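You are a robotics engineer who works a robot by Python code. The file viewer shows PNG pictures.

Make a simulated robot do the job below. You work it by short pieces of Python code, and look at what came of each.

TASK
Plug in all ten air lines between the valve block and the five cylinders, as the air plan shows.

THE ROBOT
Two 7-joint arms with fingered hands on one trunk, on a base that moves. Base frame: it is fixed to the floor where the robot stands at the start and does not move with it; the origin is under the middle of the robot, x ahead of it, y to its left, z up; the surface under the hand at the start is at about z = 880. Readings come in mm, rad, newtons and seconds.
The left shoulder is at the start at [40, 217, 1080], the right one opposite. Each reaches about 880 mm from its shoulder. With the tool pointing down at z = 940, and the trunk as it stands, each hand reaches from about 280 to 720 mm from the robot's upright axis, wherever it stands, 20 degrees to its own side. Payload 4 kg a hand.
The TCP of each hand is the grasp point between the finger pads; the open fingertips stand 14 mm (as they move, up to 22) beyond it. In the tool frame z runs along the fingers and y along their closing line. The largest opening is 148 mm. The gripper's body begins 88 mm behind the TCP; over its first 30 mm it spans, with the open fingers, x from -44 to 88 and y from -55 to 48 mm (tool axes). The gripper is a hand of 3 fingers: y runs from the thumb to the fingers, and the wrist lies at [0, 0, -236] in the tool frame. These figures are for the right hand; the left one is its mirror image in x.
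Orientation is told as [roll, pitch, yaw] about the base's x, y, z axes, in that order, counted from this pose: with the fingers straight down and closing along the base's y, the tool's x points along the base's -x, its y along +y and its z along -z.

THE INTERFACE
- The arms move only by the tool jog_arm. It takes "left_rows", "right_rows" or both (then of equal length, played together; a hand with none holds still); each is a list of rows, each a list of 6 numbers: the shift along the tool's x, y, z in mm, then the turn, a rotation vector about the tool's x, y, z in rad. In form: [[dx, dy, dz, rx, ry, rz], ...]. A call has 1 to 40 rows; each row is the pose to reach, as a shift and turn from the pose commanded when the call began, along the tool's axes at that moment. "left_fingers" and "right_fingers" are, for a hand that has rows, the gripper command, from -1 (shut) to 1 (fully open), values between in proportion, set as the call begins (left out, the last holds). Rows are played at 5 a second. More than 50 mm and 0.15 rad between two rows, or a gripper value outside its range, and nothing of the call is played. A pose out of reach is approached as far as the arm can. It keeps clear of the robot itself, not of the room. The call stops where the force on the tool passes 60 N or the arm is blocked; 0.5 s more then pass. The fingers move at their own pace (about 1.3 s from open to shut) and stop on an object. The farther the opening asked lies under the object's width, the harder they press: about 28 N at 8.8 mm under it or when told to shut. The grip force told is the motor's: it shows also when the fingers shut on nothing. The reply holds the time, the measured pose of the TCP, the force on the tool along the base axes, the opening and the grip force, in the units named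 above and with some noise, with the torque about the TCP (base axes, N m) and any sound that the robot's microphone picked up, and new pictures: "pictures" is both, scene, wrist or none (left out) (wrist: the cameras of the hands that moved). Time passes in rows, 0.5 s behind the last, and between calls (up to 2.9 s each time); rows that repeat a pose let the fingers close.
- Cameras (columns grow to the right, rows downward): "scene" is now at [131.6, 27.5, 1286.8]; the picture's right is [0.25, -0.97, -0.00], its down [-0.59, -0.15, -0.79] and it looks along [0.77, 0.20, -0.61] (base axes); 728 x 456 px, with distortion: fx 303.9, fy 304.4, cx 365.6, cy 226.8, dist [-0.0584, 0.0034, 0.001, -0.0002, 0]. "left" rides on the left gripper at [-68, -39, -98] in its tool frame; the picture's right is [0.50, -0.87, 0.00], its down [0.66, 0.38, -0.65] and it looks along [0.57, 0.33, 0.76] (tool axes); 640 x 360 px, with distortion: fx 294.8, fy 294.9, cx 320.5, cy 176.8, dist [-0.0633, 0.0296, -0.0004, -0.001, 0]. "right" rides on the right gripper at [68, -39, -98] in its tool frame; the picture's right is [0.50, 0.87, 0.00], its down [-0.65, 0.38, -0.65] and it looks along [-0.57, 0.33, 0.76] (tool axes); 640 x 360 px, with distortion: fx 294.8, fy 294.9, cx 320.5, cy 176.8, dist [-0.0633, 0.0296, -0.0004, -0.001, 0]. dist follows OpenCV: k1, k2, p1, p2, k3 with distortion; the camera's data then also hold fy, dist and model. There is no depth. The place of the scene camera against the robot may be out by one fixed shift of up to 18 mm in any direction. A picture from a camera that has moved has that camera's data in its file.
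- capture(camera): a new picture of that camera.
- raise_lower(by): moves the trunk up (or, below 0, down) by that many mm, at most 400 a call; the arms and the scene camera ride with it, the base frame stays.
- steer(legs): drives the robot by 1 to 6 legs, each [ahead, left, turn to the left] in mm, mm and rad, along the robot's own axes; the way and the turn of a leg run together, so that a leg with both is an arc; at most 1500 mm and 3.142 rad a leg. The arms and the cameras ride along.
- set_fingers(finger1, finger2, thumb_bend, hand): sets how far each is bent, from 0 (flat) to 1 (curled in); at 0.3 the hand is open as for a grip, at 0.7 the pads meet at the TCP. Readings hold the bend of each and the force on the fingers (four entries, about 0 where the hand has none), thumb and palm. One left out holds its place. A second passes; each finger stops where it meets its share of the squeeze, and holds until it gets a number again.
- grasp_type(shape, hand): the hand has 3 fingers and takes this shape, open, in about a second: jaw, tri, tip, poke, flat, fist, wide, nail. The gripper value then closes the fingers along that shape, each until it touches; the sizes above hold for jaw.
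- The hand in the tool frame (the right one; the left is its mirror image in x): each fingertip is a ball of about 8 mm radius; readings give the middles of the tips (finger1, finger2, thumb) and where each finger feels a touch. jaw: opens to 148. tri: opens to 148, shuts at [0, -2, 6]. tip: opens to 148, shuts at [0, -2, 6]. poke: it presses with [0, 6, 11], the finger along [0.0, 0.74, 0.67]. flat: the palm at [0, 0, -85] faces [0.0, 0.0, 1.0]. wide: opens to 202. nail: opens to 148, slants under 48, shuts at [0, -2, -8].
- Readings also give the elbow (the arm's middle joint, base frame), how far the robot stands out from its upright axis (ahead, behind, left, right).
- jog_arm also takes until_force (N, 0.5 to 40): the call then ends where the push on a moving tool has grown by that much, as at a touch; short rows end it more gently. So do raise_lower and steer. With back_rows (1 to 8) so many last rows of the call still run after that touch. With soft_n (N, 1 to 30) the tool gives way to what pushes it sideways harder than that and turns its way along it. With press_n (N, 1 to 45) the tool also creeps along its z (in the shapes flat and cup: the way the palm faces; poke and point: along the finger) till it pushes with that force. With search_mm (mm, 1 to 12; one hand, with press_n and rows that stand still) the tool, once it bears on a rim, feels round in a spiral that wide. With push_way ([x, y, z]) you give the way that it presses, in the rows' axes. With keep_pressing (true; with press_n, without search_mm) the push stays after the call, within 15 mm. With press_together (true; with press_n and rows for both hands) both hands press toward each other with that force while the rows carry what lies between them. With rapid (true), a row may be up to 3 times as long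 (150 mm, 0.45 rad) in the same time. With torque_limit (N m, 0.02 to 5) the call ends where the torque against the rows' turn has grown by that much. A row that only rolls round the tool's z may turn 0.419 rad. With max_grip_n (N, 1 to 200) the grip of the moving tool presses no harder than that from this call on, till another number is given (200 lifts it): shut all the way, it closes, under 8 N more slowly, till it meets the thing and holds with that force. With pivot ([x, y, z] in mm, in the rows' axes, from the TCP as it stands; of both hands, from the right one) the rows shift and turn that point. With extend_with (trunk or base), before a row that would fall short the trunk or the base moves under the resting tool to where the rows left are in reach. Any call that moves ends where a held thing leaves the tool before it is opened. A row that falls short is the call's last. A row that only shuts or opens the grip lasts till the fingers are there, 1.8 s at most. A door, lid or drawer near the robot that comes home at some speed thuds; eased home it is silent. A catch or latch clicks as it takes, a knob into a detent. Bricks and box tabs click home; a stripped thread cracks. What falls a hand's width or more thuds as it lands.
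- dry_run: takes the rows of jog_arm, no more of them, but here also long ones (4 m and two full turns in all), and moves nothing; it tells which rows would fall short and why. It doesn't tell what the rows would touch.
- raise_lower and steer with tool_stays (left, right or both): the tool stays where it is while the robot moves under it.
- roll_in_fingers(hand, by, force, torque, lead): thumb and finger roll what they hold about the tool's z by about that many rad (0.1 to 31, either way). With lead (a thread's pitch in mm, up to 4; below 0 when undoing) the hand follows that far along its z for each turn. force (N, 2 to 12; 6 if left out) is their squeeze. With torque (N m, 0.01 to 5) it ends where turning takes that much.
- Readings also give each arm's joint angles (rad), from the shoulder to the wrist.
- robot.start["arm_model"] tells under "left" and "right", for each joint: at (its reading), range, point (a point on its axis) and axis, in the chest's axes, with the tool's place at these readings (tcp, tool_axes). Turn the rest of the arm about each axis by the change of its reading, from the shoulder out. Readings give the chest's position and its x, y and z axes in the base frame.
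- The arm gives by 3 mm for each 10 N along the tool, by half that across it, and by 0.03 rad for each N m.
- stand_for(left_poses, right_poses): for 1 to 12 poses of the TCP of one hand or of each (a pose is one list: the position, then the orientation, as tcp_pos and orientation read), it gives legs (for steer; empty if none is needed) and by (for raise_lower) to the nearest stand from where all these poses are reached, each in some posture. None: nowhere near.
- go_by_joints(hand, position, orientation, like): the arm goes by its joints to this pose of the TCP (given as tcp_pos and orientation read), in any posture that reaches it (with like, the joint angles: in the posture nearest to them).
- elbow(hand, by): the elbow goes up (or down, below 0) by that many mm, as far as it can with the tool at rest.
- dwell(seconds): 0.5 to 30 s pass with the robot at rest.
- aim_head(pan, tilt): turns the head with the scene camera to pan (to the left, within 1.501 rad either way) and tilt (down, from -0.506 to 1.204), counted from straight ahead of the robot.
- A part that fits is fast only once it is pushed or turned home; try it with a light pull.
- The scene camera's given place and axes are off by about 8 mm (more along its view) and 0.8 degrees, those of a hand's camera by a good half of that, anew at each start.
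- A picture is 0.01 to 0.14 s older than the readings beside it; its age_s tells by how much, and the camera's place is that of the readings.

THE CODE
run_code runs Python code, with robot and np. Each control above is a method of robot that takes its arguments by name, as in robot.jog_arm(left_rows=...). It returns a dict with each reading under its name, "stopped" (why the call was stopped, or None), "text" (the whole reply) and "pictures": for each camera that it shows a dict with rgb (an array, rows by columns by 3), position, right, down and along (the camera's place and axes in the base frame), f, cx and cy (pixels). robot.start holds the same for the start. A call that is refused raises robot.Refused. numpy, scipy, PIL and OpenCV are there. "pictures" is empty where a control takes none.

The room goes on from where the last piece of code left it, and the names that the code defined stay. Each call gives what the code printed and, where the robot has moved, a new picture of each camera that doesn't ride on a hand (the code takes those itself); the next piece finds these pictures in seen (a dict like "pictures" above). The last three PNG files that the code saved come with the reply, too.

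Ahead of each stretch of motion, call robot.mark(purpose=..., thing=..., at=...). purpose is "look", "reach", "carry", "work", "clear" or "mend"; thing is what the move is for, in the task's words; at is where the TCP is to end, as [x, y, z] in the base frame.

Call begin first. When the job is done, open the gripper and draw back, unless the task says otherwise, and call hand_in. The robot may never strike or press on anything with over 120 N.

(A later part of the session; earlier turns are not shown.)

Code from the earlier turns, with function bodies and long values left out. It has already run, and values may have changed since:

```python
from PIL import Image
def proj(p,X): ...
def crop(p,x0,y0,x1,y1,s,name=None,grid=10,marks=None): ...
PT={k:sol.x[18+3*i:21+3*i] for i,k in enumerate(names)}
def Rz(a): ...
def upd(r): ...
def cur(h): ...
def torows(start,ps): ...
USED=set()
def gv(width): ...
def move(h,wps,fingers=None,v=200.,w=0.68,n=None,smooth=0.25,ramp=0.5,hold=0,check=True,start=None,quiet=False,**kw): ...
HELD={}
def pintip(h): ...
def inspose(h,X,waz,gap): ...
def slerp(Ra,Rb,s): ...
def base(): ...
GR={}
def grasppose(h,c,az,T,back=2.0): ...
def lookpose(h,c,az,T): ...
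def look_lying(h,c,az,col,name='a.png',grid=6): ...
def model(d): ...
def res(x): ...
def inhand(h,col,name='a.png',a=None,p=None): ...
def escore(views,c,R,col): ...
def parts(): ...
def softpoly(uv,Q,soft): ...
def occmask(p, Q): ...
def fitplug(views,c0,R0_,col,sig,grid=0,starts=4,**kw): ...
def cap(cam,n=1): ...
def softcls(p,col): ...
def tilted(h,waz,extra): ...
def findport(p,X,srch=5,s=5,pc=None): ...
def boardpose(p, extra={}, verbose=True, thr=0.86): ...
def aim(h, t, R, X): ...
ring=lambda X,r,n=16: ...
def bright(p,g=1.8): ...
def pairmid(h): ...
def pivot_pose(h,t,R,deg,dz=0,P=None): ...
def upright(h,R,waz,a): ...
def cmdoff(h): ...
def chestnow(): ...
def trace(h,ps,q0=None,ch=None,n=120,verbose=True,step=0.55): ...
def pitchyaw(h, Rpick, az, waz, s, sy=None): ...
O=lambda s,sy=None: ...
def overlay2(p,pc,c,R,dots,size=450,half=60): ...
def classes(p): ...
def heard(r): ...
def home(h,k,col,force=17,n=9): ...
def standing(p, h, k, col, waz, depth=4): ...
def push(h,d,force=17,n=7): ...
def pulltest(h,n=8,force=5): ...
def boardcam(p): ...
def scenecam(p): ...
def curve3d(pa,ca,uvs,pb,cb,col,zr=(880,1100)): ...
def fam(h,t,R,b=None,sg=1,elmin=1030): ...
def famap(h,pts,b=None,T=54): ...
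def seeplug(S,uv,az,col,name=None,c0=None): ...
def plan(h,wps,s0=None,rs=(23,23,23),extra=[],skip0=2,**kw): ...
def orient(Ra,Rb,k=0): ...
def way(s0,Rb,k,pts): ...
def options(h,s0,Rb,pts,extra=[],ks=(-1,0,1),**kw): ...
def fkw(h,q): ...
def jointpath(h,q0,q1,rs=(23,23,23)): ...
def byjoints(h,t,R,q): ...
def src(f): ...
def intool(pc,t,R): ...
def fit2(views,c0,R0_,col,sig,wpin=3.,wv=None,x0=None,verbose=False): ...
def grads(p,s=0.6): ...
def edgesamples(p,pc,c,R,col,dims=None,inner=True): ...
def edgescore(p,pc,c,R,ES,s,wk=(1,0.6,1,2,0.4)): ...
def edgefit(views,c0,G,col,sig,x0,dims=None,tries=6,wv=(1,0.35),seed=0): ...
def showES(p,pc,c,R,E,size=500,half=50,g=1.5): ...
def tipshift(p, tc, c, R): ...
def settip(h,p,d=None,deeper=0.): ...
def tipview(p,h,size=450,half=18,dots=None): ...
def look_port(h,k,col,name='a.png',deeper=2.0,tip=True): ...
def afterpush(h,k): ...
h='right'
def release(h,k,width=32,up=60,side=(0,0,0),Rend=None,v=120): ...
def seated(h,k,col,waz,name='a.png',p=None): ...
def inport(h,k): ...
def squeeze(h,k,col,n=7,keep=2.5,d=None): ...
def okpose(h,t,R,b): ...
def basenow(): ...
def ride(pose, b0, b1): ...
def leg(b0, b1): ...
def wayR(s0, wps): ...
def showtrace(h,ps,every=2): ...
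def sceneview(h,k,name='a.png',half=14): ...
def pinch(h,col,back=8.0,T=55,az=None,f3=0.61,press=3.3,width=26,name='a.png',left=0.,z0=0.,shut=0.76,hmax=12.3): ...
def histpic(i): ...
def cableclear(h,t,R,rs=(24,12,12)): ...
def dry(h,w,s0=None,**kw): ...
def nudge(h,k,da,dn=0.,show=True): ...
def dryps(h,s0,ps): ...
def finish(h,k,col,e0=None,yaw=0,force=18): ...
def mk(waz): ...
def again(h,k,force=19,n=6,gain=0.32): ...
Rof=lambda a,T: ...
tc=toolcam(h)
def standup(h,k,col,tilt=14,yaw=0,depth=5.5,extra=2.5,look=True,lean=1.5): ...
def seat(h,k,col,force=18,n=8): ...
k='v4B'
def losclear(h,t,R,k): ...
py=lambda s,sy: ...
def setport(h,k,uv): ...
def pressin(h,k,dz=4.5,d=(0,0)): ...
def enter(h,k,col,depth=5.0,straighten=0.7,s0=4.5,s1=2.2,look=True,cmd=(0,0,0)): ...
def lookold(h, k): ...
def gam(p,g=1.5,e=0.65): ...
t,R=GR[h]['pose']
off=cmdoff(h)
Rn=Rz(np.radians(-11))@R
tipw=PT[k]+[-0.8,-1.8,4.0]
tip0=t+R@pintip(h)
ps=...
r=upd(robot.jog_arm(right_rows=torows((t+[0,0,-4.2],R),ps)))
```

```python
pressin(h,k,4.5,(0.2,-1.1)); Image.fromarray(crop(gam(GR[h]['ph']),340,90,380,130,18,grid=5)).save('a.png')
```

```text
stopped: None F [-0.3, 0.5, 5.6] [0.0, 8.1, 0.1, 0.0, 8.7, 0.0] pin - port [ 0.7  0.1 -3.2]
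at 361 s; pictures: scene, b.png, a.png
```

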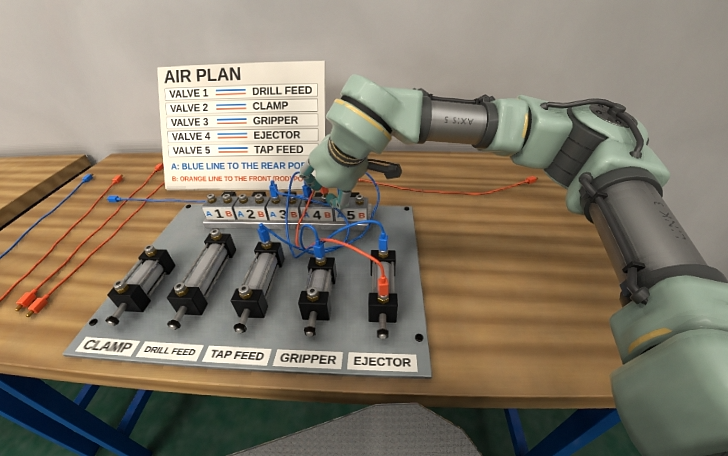

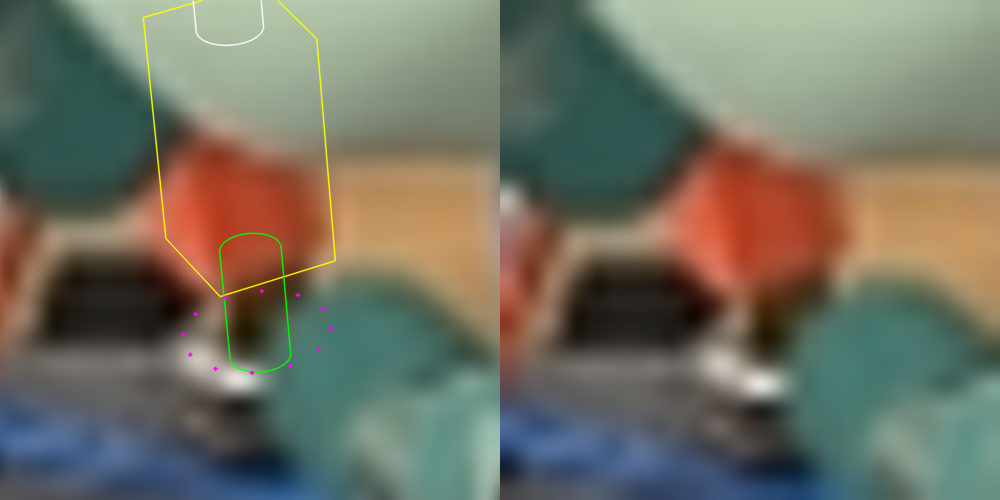

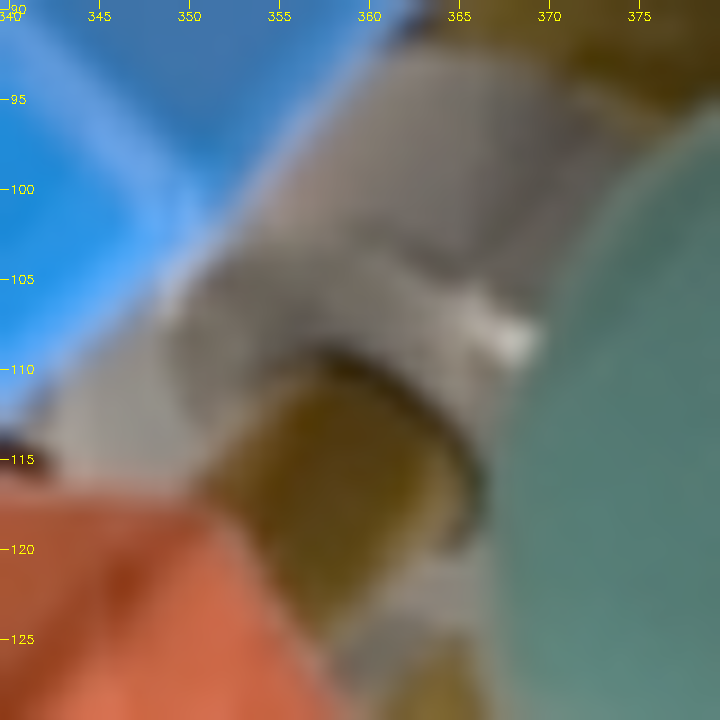

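```python
t,R=GR[h]['pose']; Rw=R@HELD[h][1]; wz=np.degrees(np.arctan2(Rw[1,2],Rw[0,2])); print(wz)
_=standup(h,k,'orange',depth=4.6,extra=0,yaw=-138-wz,lean=1.5); inport(h,k); sceneview(h,k,'b.png',half=14)
```

```text
-150.59502905354404
shift of the pinch [-2.  -0.7 -1.4] waz -151
stopped: None F [0.7, 0.9, 4.1] [0.0, 9.2, 0.0, 0.1, 9.9, 0.0] []
pinch in plug frame [-4.2 -0.7  0.7] turn [-0.13 -0.05 -0.09] third [ 3.8 -1.4 30.3] pair gap 22.7 pin [-1.2  4.2 33.2]  123.2
ports {'c2f': [-0.3, 0.0], 'c2r': [0.0, 0.1], 'v1A': [0.1, -0.1], 'v1B': [0.2, -0.1]} shift [-0.1  0.7 -1. ] [-0.0015  0.0004 -0.0013]
pin - port [-0.5  2.5 -3.9] axis [-0.098  0.027 -0.995] tilt 14.0 port seen False
in the port: [-0.4 -0.  -0.7] moved along the view -4.0
at 363 s; pictures: scene, a.png, b.png
```

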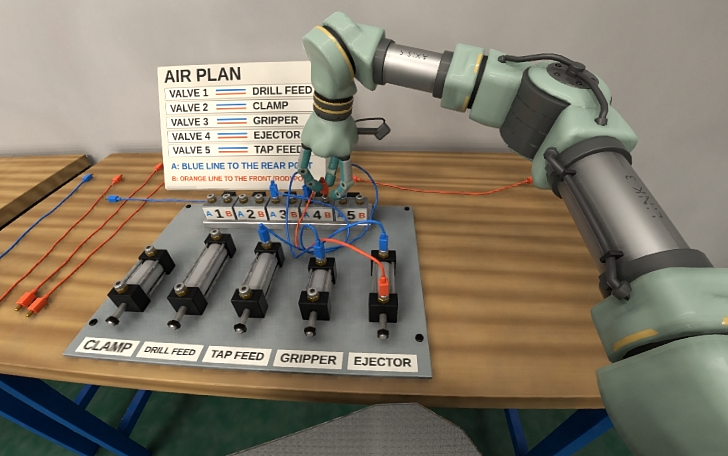

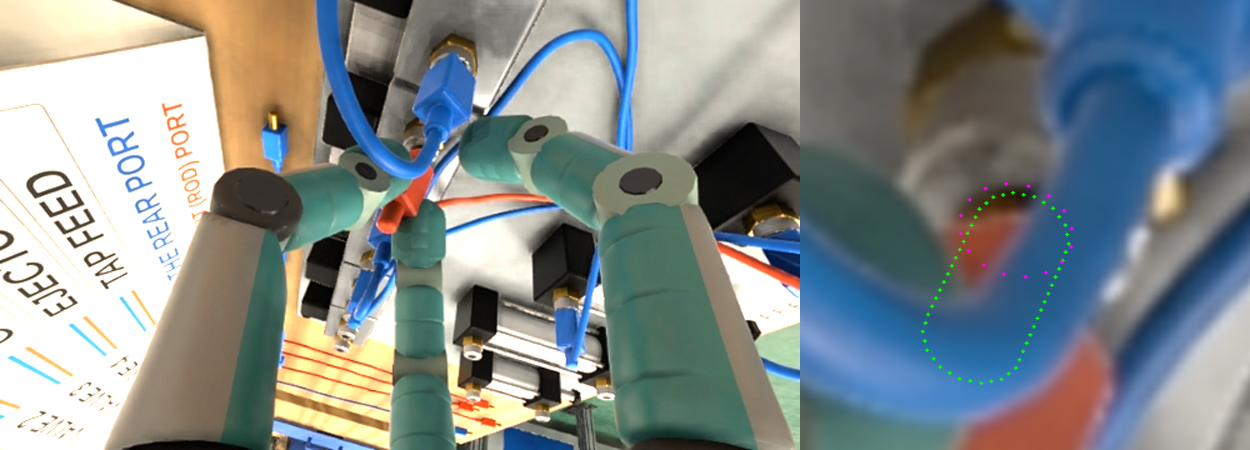

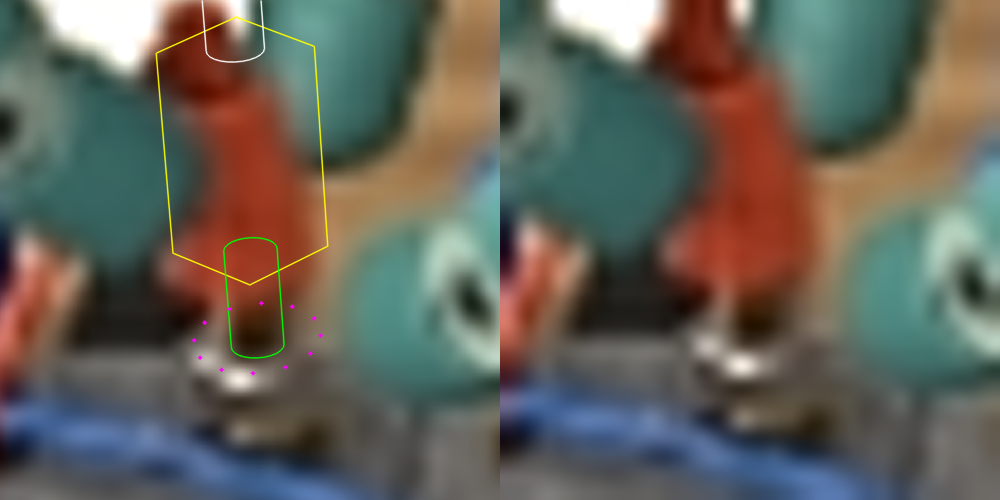

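```python
settip(h,None,np.zeros(2),4.0); squeeze(h,k,'orange',keep=4.5,d=np.array([-0.4,-1.2])); sceneview(h,k,'b.png',half=14)
```

```text
pinch - port [ 2.4  1.7 25.4] shift [-0.4 -1.2] 0.0
stopped: None F [-1.7, -0.9, -1.0] [15.3, 17.9, 0.1, 0.0, 16.8, 0.1] [[0.8, 1.4, 4.5], [-13.9, 8.4, 5.4], [0.5, -9.9, 5.3]] []
tips - port [[-4.5, -7.2, 22.1], [-6.6, 8.9, 23.5], [6.3, -10.5, 22.7]] cmd [-0.4  1.  -0.5]
at 365 s; pictures: scene, a.png, b.png
```

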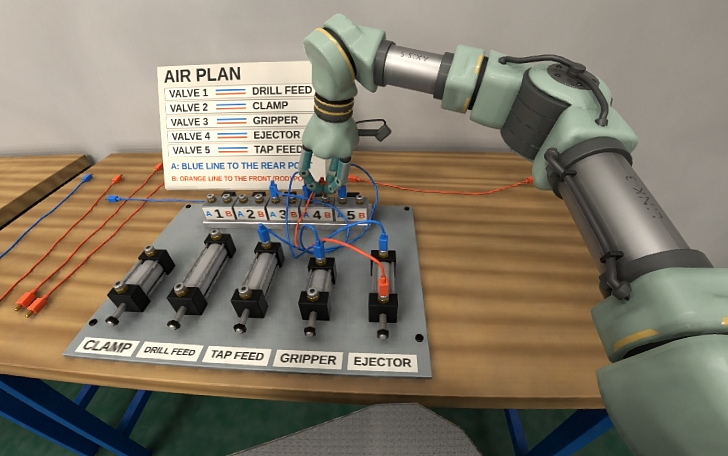

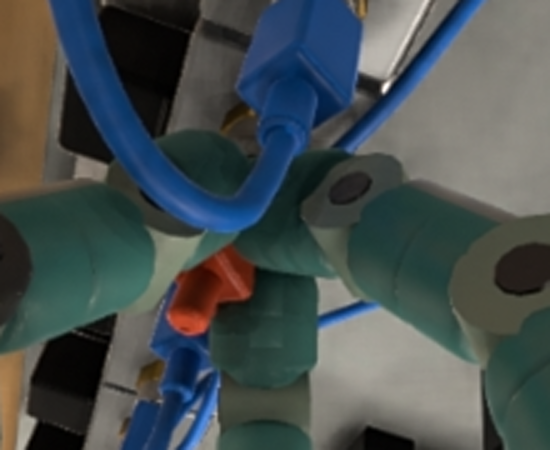

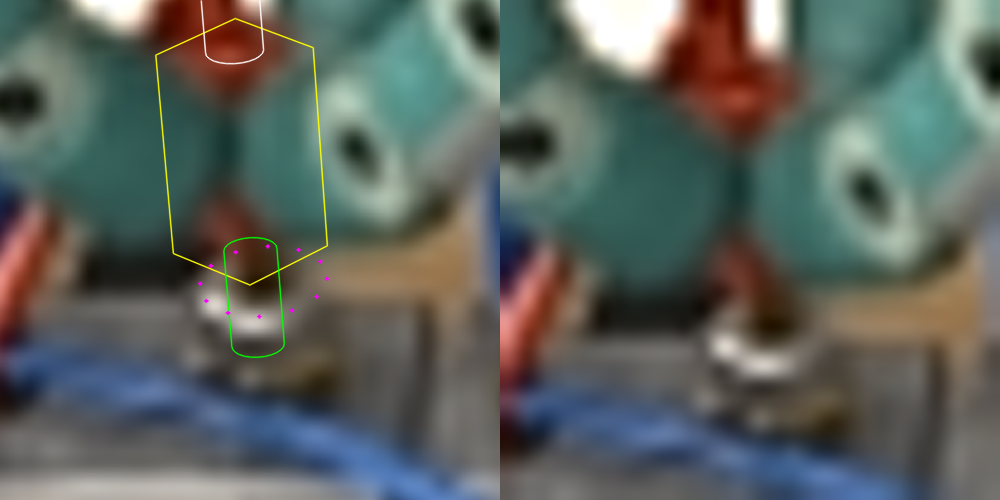

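```python
r=push(h,[-1.6,-1.7,0],19,n=9); afterpush(h,k)
if heard(r): USED.add(k)
```

```text
stopped: None t 367.0 dz -8.8 F [-3.7, -5.4, 16.8] [27.4, 25.5, 0.0, 0.0, 27.6, 0.0] ['heard: snap']
tips - port [[-6.5, -8.3, 12.8], [-11.4, 5.5, 13.1], [3.1, -11.1, 14.0]] cmd [ 1.2  0.5 -9.8]
at 367 s; pictures: scene, a.png
```

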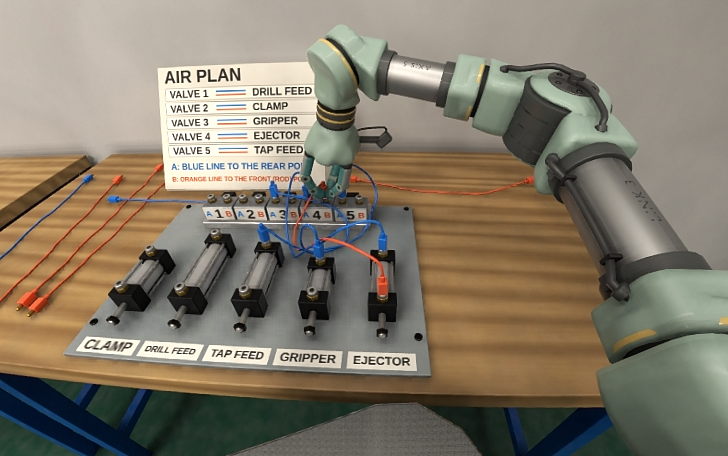

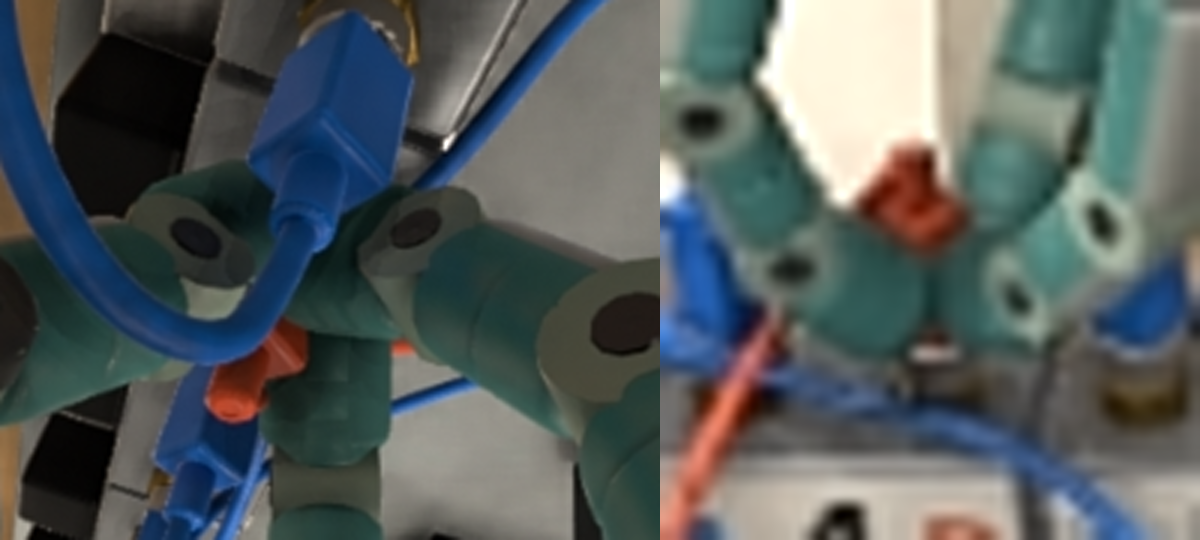

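```python
robot.mark(purpose='clear',thing='orange air line in valve 4 port B',at=[725,55,1065])
r=release(h,k,width=24,up=100,side=(-10,-8,0)); seated(h,k,'orange',-138)
S=cap('scene',8); crop(bright(S,1.25),240,140,560,310,4.5,'b.png',grid=20)
print(seeplug(S,(531,179),-65,'orange'),seeplug(S,(351,178.5),74,'orange'))
```

```text
stopped: None t 369.4 F [-1.0, -0.1, -1.1] [0.0, 0.0, 0.1, 0.0, 0.0, 0.0] []
gap under the plug [-0.1 -0.2  1.8] {'x': [-1.79, 0.06, 0.19, 0.04, -0.02, 0.03], 'n': '', 'rms': 159.6}
plug [ 884.7 -433.   885.5] az -67.0 40.0
plug [917.3  20.5 885.5] az 72.3 41.4
(array([ 884.71133203, -433.04800824,  885.4817041 ]), -66.95414819697162) (array([917.27483377,  20.47287846, 885.48483576]), 72.29961004078567)
at 369 s; pictures: scene, a.png, b.png
```

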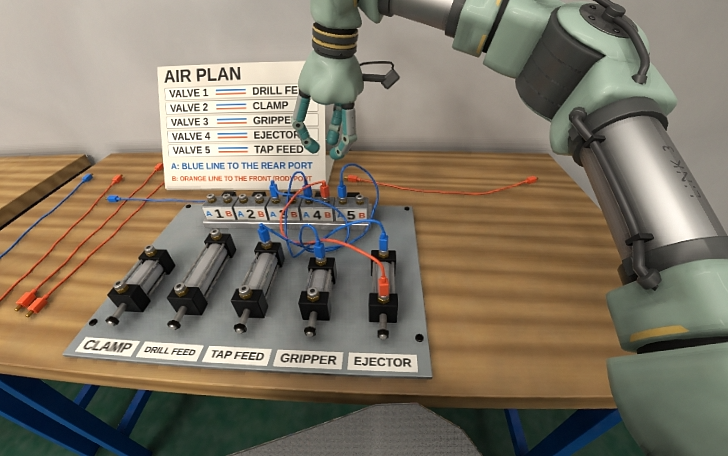

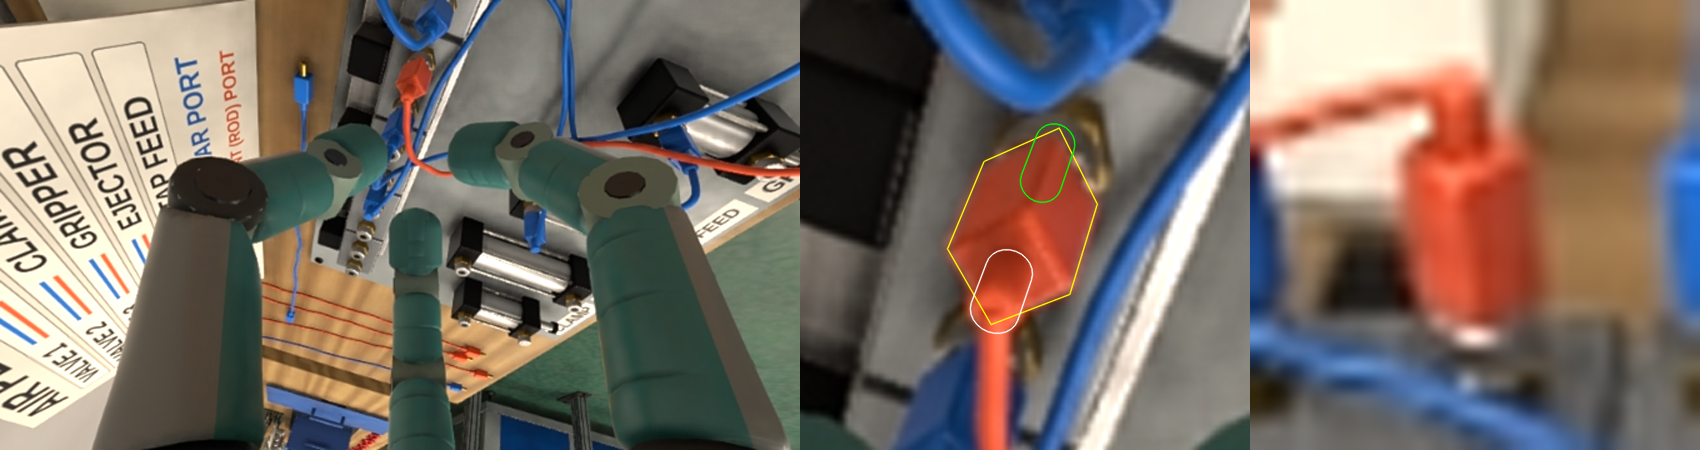

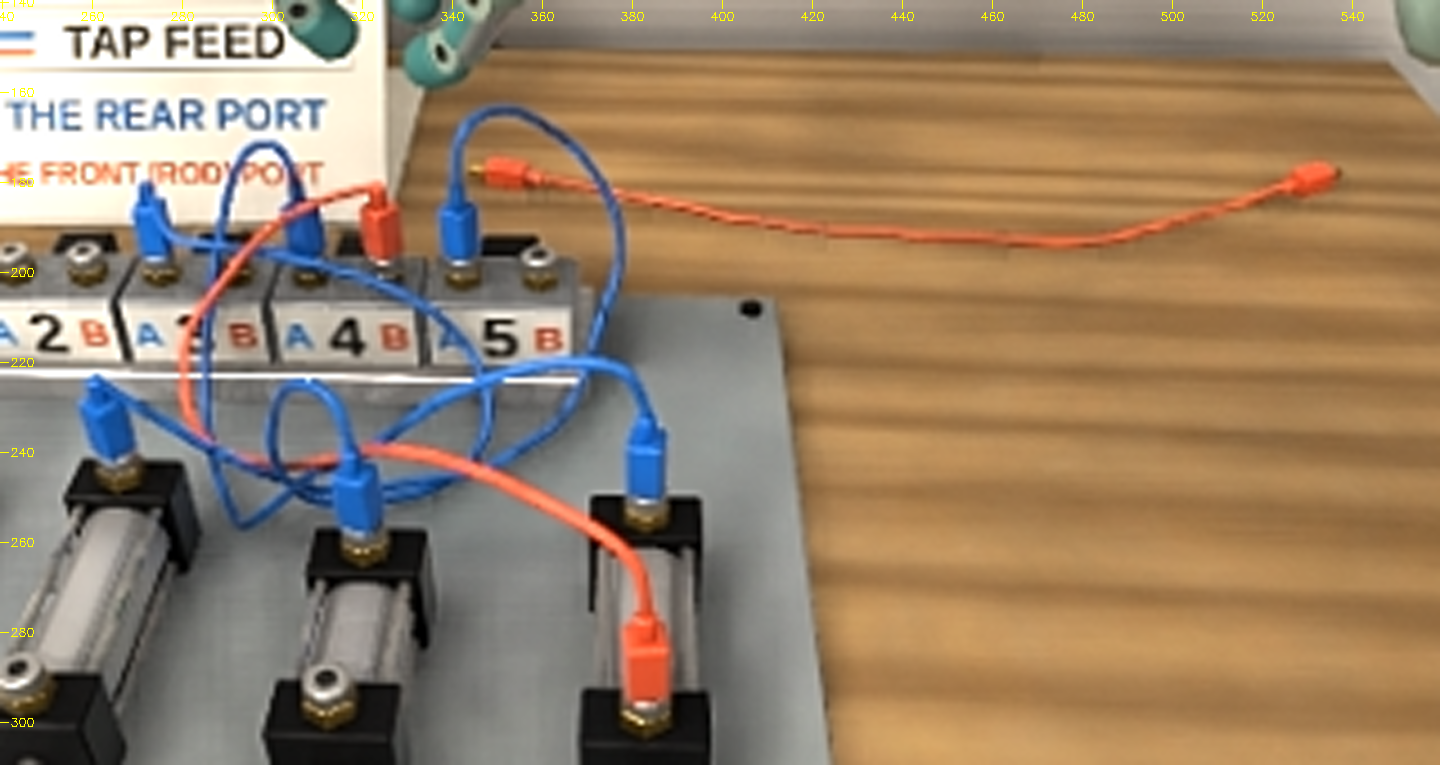

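```python
c2,az2=seeplug(S,(531,179),-65,'orange'); s0=cur(h)
for T in (52,55,58): print(T,fam(h,*grasppose(h,c2,az2,T,8)),fam(h,*lookpose(h,c2,az2,T))[0])
T=55; tl,Rl=lookpose(h,c2,az2,T)
pts=[((740,-90,1085),0.2),((830,-330,1010),0.8),(tl,1.0)]
w=way(s0,Rl,0,pts); ps=plan(h,w,extra=[grasppose(h,c2,az2,T,8)],v=230,w=0.72)
```

```text
plug [ 884.7 -433.   885.5] az -67.0 40.0
52 (0.29534236168027217, array([ 1.76318176,  0.74219016, -2.20252549,  0.93918316, -2.56699764,  1.62563577, -0.78426647])) 0.2855942174843791
55 (0.283066269087048, array([ 1.77493096,  0.72624019, -2.27003185,  0.96631162, -2.57927373,  1.62091258, -0.7212073 ])) 0.25015169502446444
58 (0.22898238865094056, array([ 1.78400762,  0.70693261, -2.33664761,  0.98822974, -2.59053933,  1.61784593, -0.66023344])) 0.23463445509275305
rows 16 [(0.5, 'table', 'th', 14), (84.7, 'plug v5A', 'f2', 0), (101.2, 'plug v4B', 'f2', 0)]
cost 0.38 end [ 1.8  0.7 -2.3  1.  -2.6  1.6 -0.7] elbow [ 550. -323. 1119.] min margin 0.25 (j5) elbow z options 1090..1138
every row is in reach
at 369 s; pictures: scene
```

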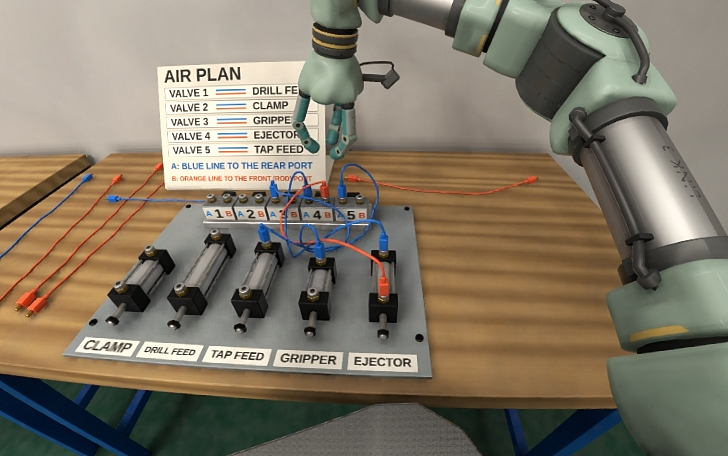

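```python
robot.mark(purpose='reach',thing='right plug of the last orange air line on the right',at=tl.round().tolist())
r=move(h,w,fingers=gv(28),v=230,w=0.72,quiet=True); print(r['stopped'],r['right_joint angles'],r['right_elbow']); look_lying(h,c2,az2,'orange',grid=8)
```

```text
None [1.892, 0.705, -2.421, 1.063, -2.482, 1.623, -0.665] [546.3, -321.1, 1151.9]
plug [ 884.1 -435.   885.7] az -65.7 {'x': [1.54, -1.37, 0.33, 0.01, -0.0, 0.02], 'n': '', 'rms': 190.0}
at 373 s; pictures: scene, a.png
```

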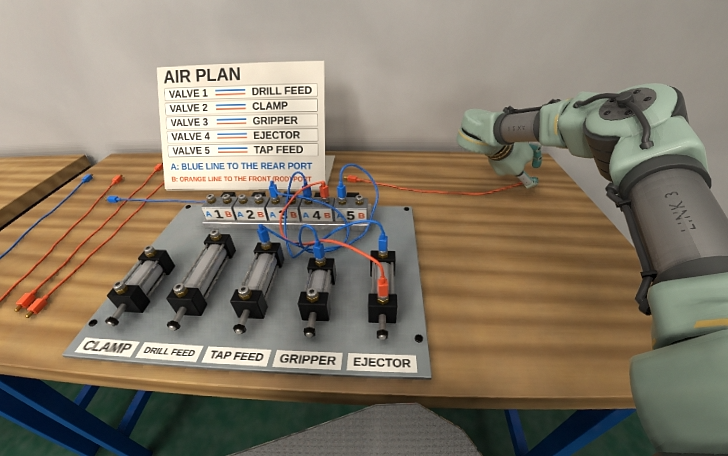

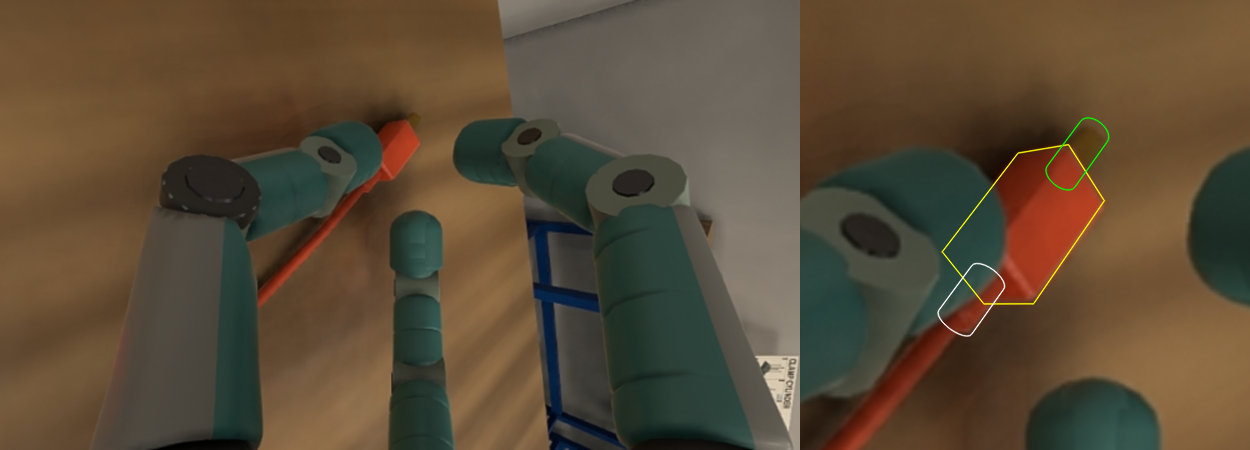

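```python
robot.mark(purpose='reach',thing='right plug of the last orange air line on the right',at=grasppose(h,GR[h]['c'],GR[h]['az'],55,8)[0].round().tolist())
_=pinch(h,'orange',back=8,T=55,width=24,press=3.8)
k='v5B'; s0=cur(h); Rp=s0[1]; az=GR[h]['az']; waz=-132; ti,Ri=inspose(h,PT[k],waz,11); py=lambda s,sy:pitchyaw(h,Rp,az,waz,s,sy)
w=wayR(s0,[(s0[0]+[-6,2,35],Rp),((810,-430,1030),py(0.3,0.35)),((745,-390,1150),py(0.7,0.8)),((730,-320,1185),py(0.95,1)),((760,-170,1130),Ri),((790,-40,1035),Ri),((775,-3,1008),Ri),(ti+[10,0,3],Ri),(ti,Ri)])
ps=plan(h,w,rs=(24,12,12),v=180,w=0.7,skip0=3); print([cableclear(h,*q)['L8'] for q in ps[-8:]])
```

```text
down None F [1.2, 0.6, 5.2] [0.0, 0.7, 0.0, 0.0, 4.5, 0.0] tip heights [7.6 9.7] [None, [-23.3, 8.6, 10.6], [-4.6, -21.1, 14.3]]
shut F [-0.1, -0.5, 0.2] [0.1, 11.0, 0.1, 0.0, 11.0, 0.1] [[20.9, 11.5, 5.5], [-9.9, 9.3, 5.0], [0.1, -10.9, 6.2]]
pinch in plug frame [-6.  -0.3 -0.8] turn [-0.11  0.02 -0.02] third [ 9.8 -0.4 23. ] pair gap 22.6 pin [10.   7.9 29.8]  237.3
rows 28 [(12.7, 'plug v5A', 'f2', 24), (18.7, 'port v5B', 'f1', 24), (29.8, 'valves', 'f1', 24)]
cost 0.93 end [ 1.8  0.8 -1.6  1.8 -2.1  1.4  1.3] elbow [ 535. -345. 1153.] min margin 0.22 (j3) elbow z options 1012..1301
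every row is in reach
[(138, 'f2'), (107, 'f2'), (78, 'f2'), (52, 'f2'), (26, 'f2'), (-6, 'f1'), (1, 'f2'), (4, 'th')]
at 377 s; pictures: scene, a.png
```

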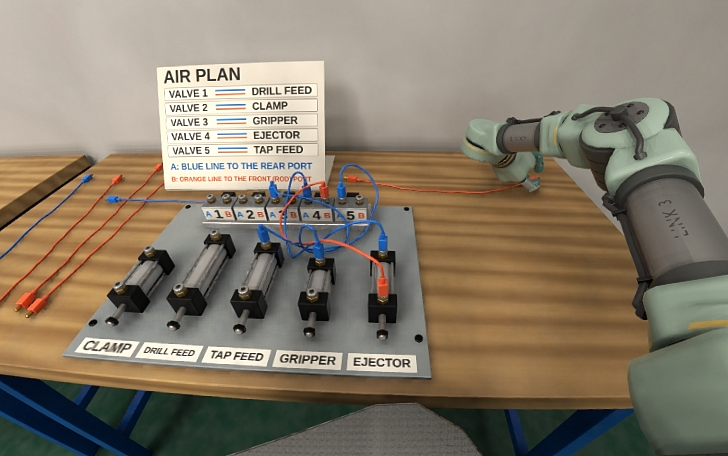

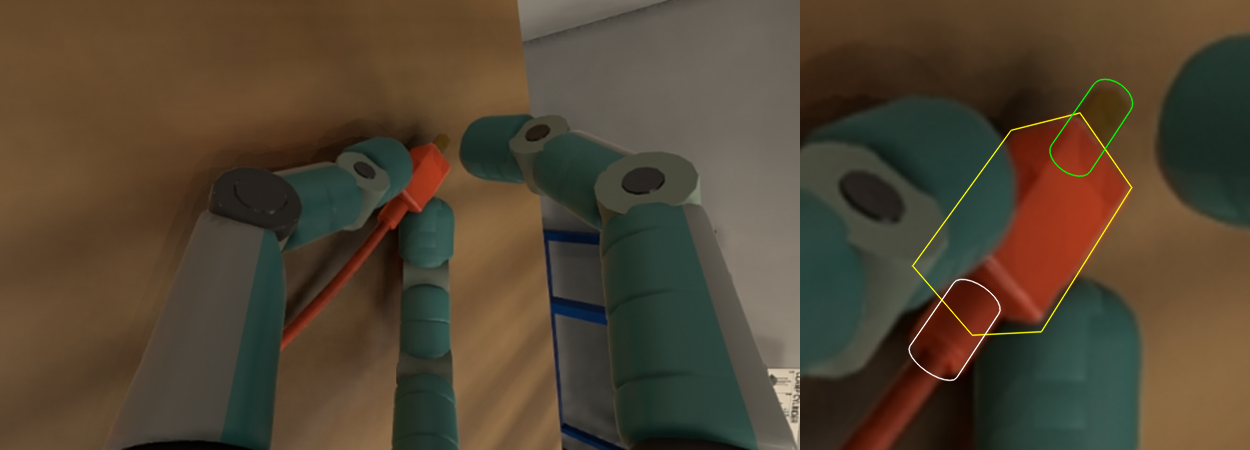

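```python
w=wayR(s0,[(s0[0]+[-6,2,35],Rp),((810,-432,1035),py(0.3,0.35)),((745,-400,1160),py(0.7,0.8)),((720,-350,1225),py(0.95,1))])
robot.mark(purpose='carry',thing='last orange air line on the right, to valve 5 port B',at=[720,-350,1225])
r=move(h,w,v=190,w=0.7); _=inhand(h,'orange'); S=cap('scene',6); crop(bright(S,1.15),330,0,630,260,3.5,'b.png',grid=20)
```

```text
stopped: None | t 380.8 | chest [115.4, 8.7, 1078.3]
tcp_pos [717.4, -350.8, 1223.5]; orientation [-0.293, -0.431, 1.329]; ft_force [0.3, 0.3, -0.5]; wrist_torque [-0.02, 0.03, 0.01]; grip_width 16.6; gripper_force 11.5; bend [0.61, 0.68, 0.68]; finger forces [0.0, 10.6, 0.1, 0.0, 10.7, 0.0]; fingertips [[22.0, 11.9, 6.1], [-9.9, 9.3, 5.0], [0.1, -10.9, 6.2]]; joint angles [2.539, 1.045, -1.854, 1.014, -2.075, 2.299, -0.197]; elbow [415.1, -440.6, 1243.6]
  * right_touch: [-, [-7.5, 5.1, 4.3], [-2.0, -6.2, 5.0]]
  * right joints allow a turn about the tool's z of: [3.491, -2.793]
pinch in plug frame [-6.9 -0.  -1. ] turn [-0.17  0.01 -0.04] third [10.2 -0.9 23.3] pair gap 22.6 pin [10.2  9.2 30.2]  231.7
at 381 s; pictures: scene, a.png, b.png
```

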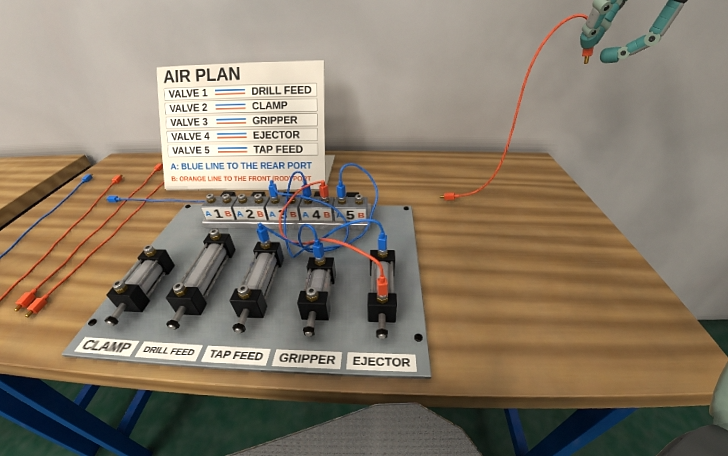

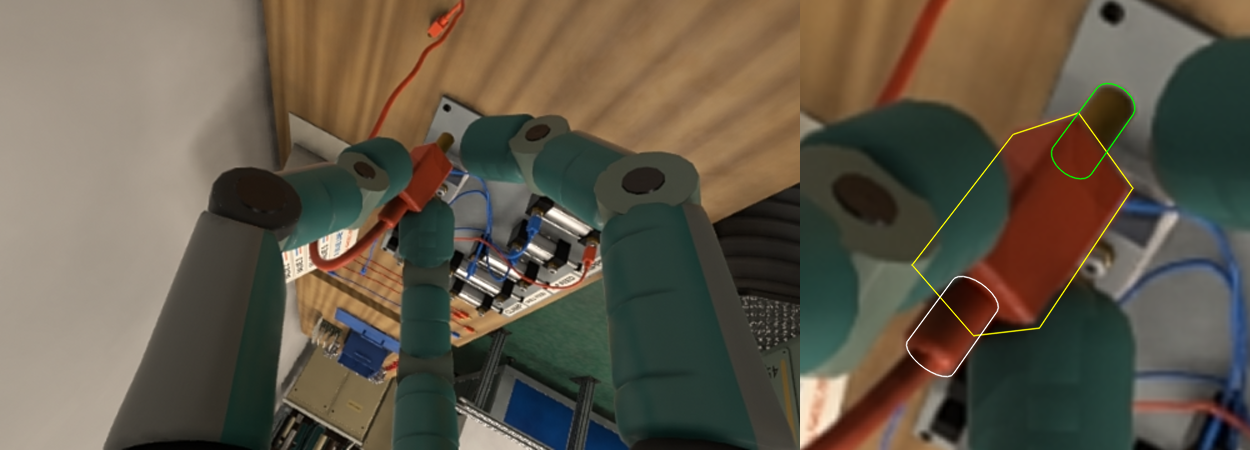

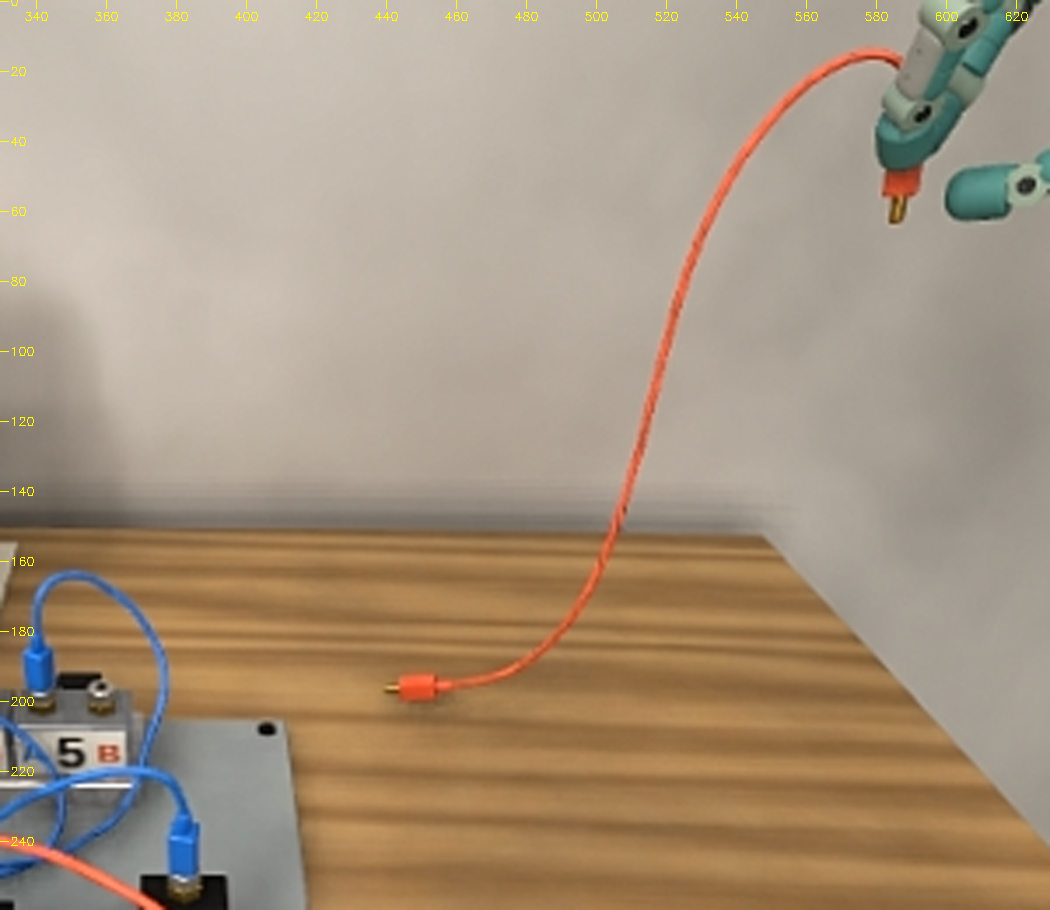

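```python
s0=cur(h); ti,Ri=inspose(h,PT[k],waz,11)
w=wayR(s0,[((675,-275,1195),Ri),((715,-140,1120),Ri),((783,-50,1050),Ri),((782,-6,1010),Ri),(ti+[14,0,4],Ri),(ti,Ri)])
ps=plan(h,w,rs=(24,12,12),v=140,w=0.7); print([cableclear(h,*q)['L8'] for q in ps[-9:]])
robot.mark(purpose='carry',thing='last orange air line on the right, to valve 5 port B',at=ti.round().tolist())
r=move(h,w,v=140,w=0.7); _=look_port(h,k,'orange',deeper=0.5)
```

```text
rows 20 [(12.7, 'plug v5A', 'f2', 17), (19.2, 'port v5B', 'f1', 17), (30.5, 'valves', 'f1', 17)]
cost 0.40 end [ 1.9  0.8 -1.7  1.8 -2.1  1.4  1.4] elbow [ 531. -340. 1174.] min margin 0.44 (j1) elbow z options 1018..1308
every row is in reach
[(104, 'f2'), (83, 'f2'), (64, 'f2'), (49, 'f2'), (33, 'f1'), (10, 'f1'), (-9, 'f2'), (2, 'f2'), (3, 'th')]
stopped: None | t 385.9 | chest [116.7, 11.3, 1076.7]
tcp_pos [728.6, 2.8, 996.2]; orientation [-0.372, -0.48, 1.303]; ft_force [0.2, 0.1, -0.1]; wrist_torque [0.0, 0.03, -0.03]; grip_width 16.6; gripper_force 10.6; bend [0.61, 0.68, 0.68]; finger forces [0.0, 10.5, 0.2, 0.0, 10.5, 0.0]; fingertips [[22.0, 11.9, 6.1], [-9.9, 9.3, 5.0], [0.1, -10.9, 6.2]]; joint angles [1.833, 0.791, -1.562, 1.878, -2.21, 1.515, 1.344]; elbow [537.1, -339.2, 1148.5]
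  * right_touch: [-, [-8.1, 5.4, 4.8], [-2.1, -6.3, 4.4]]
  * right joints allow a turn about the tool's z of: [2.094, -4.538]
pinch in plug frame [-6.3 -0.2 -0.9] turn [-0.14 -0.05 -0.02] third [12.3 -0.7 22.3] pair gap 22.6 pin [11.6  8.9 28.7]  239.0
ports {'c2r': [0.1, 0.1], 'v5B': [-0.1, 0.0]} shift [-0.   0.2  0.3] [0.0001 0.     0.001 ]
tip (-1.5, -0.2, [-1.6, 3.9]) pin - port [-2.4 -1.1 12. ] axis [-0.034 -0.064 -0.997] tilt 34.0 port seen True
at 386 s; pictures: scene, a.png
```

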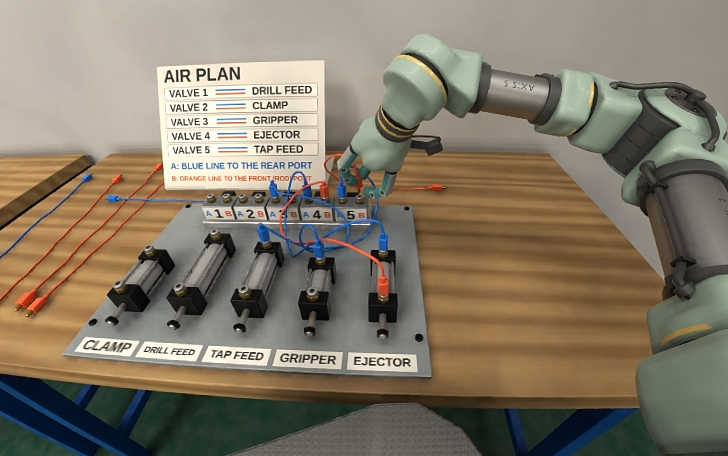

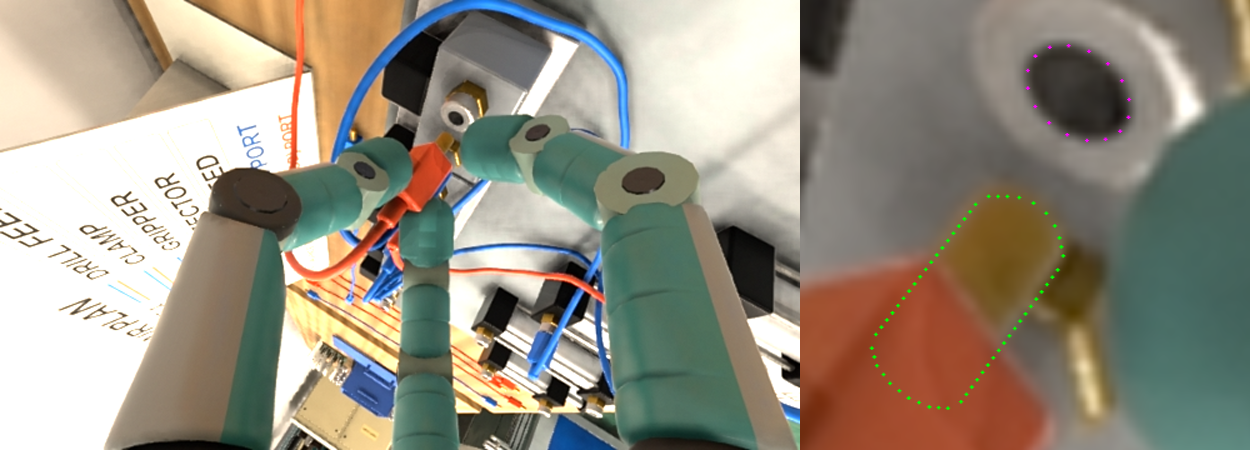

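```python
nudge(h,k,0.4,-0.3,show=False)
robot.mark(purpose='work',thing='orange air line, plug into valve 5 port B',at=[731,3,974])
_=enter(h,k,'orange',s1=1.6); inport(h,k)
```

```text
pin - port [-2.3 -1.2 11.9]
rows 12 stopped: stopped in row 12 (right hand) F [0.3, -0.2, 0.8] [0.1, 11.1, 0.0, 0.0, 11.1, 0.0] []
pinch in plug frame [-7.  -0.5  0.2] turn [-0.14 -0.07 -0.02] third [12.  -0.6 22.3] pair gap 23.7 pin [12.1  9.4 29.1]  241.7
ports {} shift [0. 0. 0.] [0. 0. 0.]
pin - port [ 1.5  1.5 -1.5] axis [-0.02  -0.037 -0.999] tilt 37.0 port seen False
in the port: [ 1.  -0.3  0.1] moved along the view -2.5
at 389 s; pictures: scene, a.png
```

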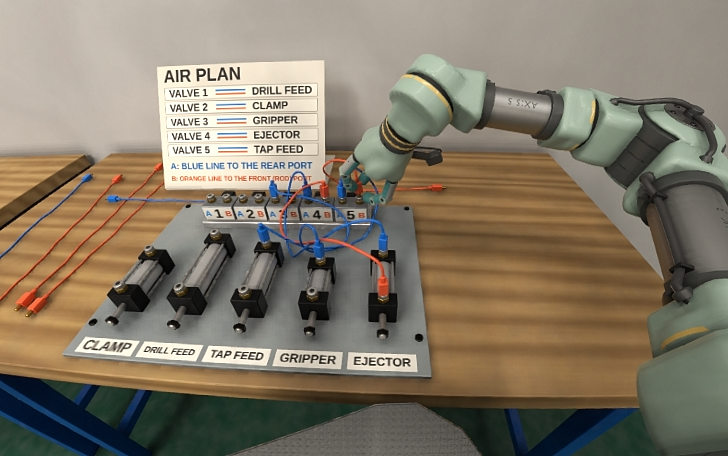

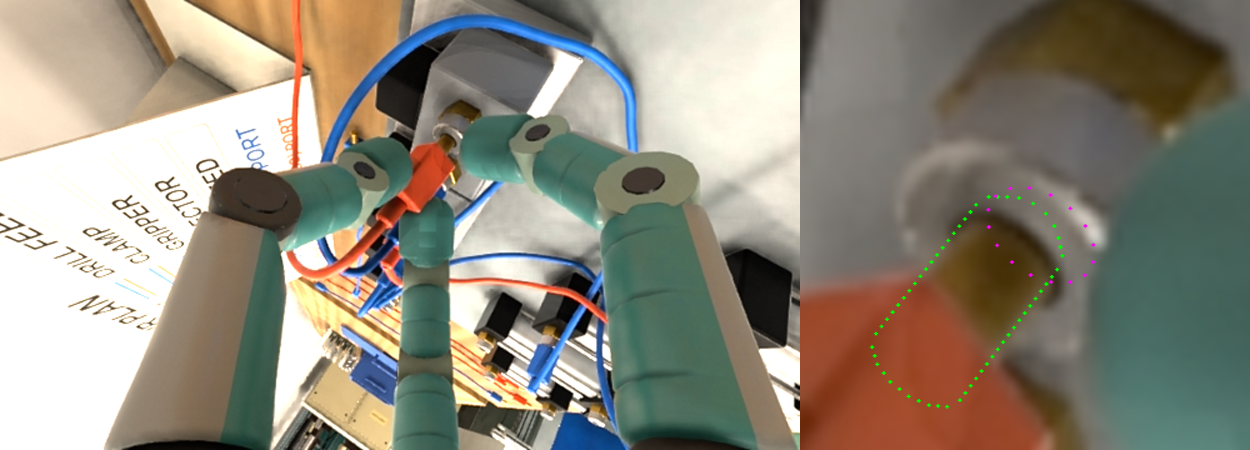

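```python
print([robot.capture(camera='right')['pictures']['right']['position'].tolist() for i in range(3)])
uv=proj(tc,pintip(h))+[-1.7,4.1]; setport(h,k,uv); inport(h,k); nudge(h,k,0)
```

```text
[[703.3, -107.4, 1040.1], [703.3, -107.4, 1040.1], [703.3, -107.4, 1040.1]]
ports {'v5B': [0.1, -0.1]} shift [-0.8 -1.1 -1.5] [-0.0002  0.0002  0.    ]
pin - port [ 0.2 -1.4 -1.4]
in the port: [ 0.5 -0.1 -2.5] moved along the view 1.7
pin - port [ 0.5 -0.1 -2.5]
at 389 s; pictures: a.png
```

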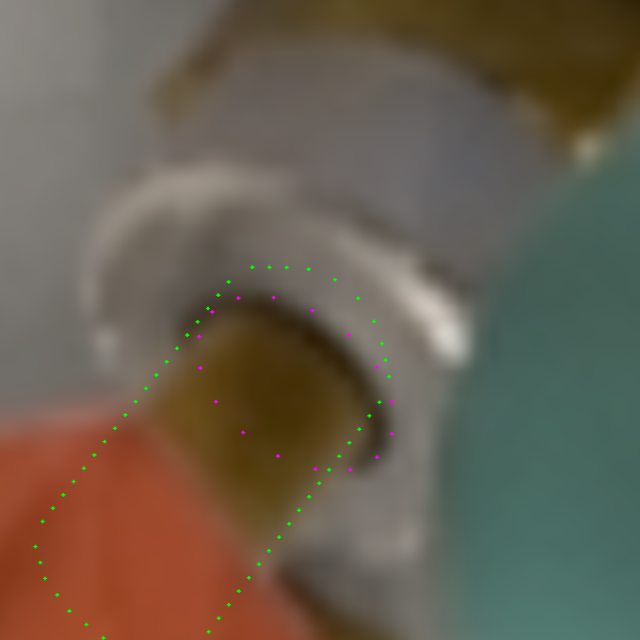

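```python
finish(h,k,'orange',e0=-2.5,force=19)
```

```text
shift of the pinch [-2.1 -2.2 -4.7] waz -133
stopped: None F [2.0, 0.3, 4.3] [0.1, 10.7, 0.0, 0.0, 11.9, 0.1] []
pinch in plug frame [-6.3 -0.8  2.2] turn [-0.13 -0.12 -0.  ] third [ 5.  -1.4 29.1] pair gap 23.7 pin [ 3.2  3.6 33.9]  174.1
ports {'c3f': [-0.1, -0.1], 'v1A': [0.1, 0.1]} shift [ 0.1  0.3 -0.6] [-0.0007 -0.0013  0.0002]
pin - port [-0.6  0.2 -4.8] axis [-0.064 -0.091 -0.994] tilt 15.0 port seen False
in the port: [-0.6 -0.  -4.5] moved along the view -0.4
pinch - port [ 1.3  2.9 26.5] shift [-0.2 -1.4] 1.1
stopped: None F [-0.4, -1.9, -1.6] [18.6, 20.9, 0.0, 0.0, 23.4, 0.0] [[1.9, 1.8, 4.0], [-10.9, 10.2, 5.0], [0.4, -9.0, 4.8]] []
tips - port [[-5.2, -7.1, 23.0], [-10.4, 7.3, 23.7], [5.6, -8.1, 23.8]] cmd [-0.3  0.6  0.5]
stopped: None t 394.8 dz -6.9 F [-0.8, -4.4, 17.1] [22.3, 27.3, 0.0, 0.0, 31.4, 0.1] ['heard: snap']
tips - port [[-5.3, -9.1, 15.4], [-10.3, 4.7, 16.5], [5.1, -9.9, 15.8]] cmd [ -0.5   1.1 -11.1]
at 395 s; pictures: scene, a.png
```

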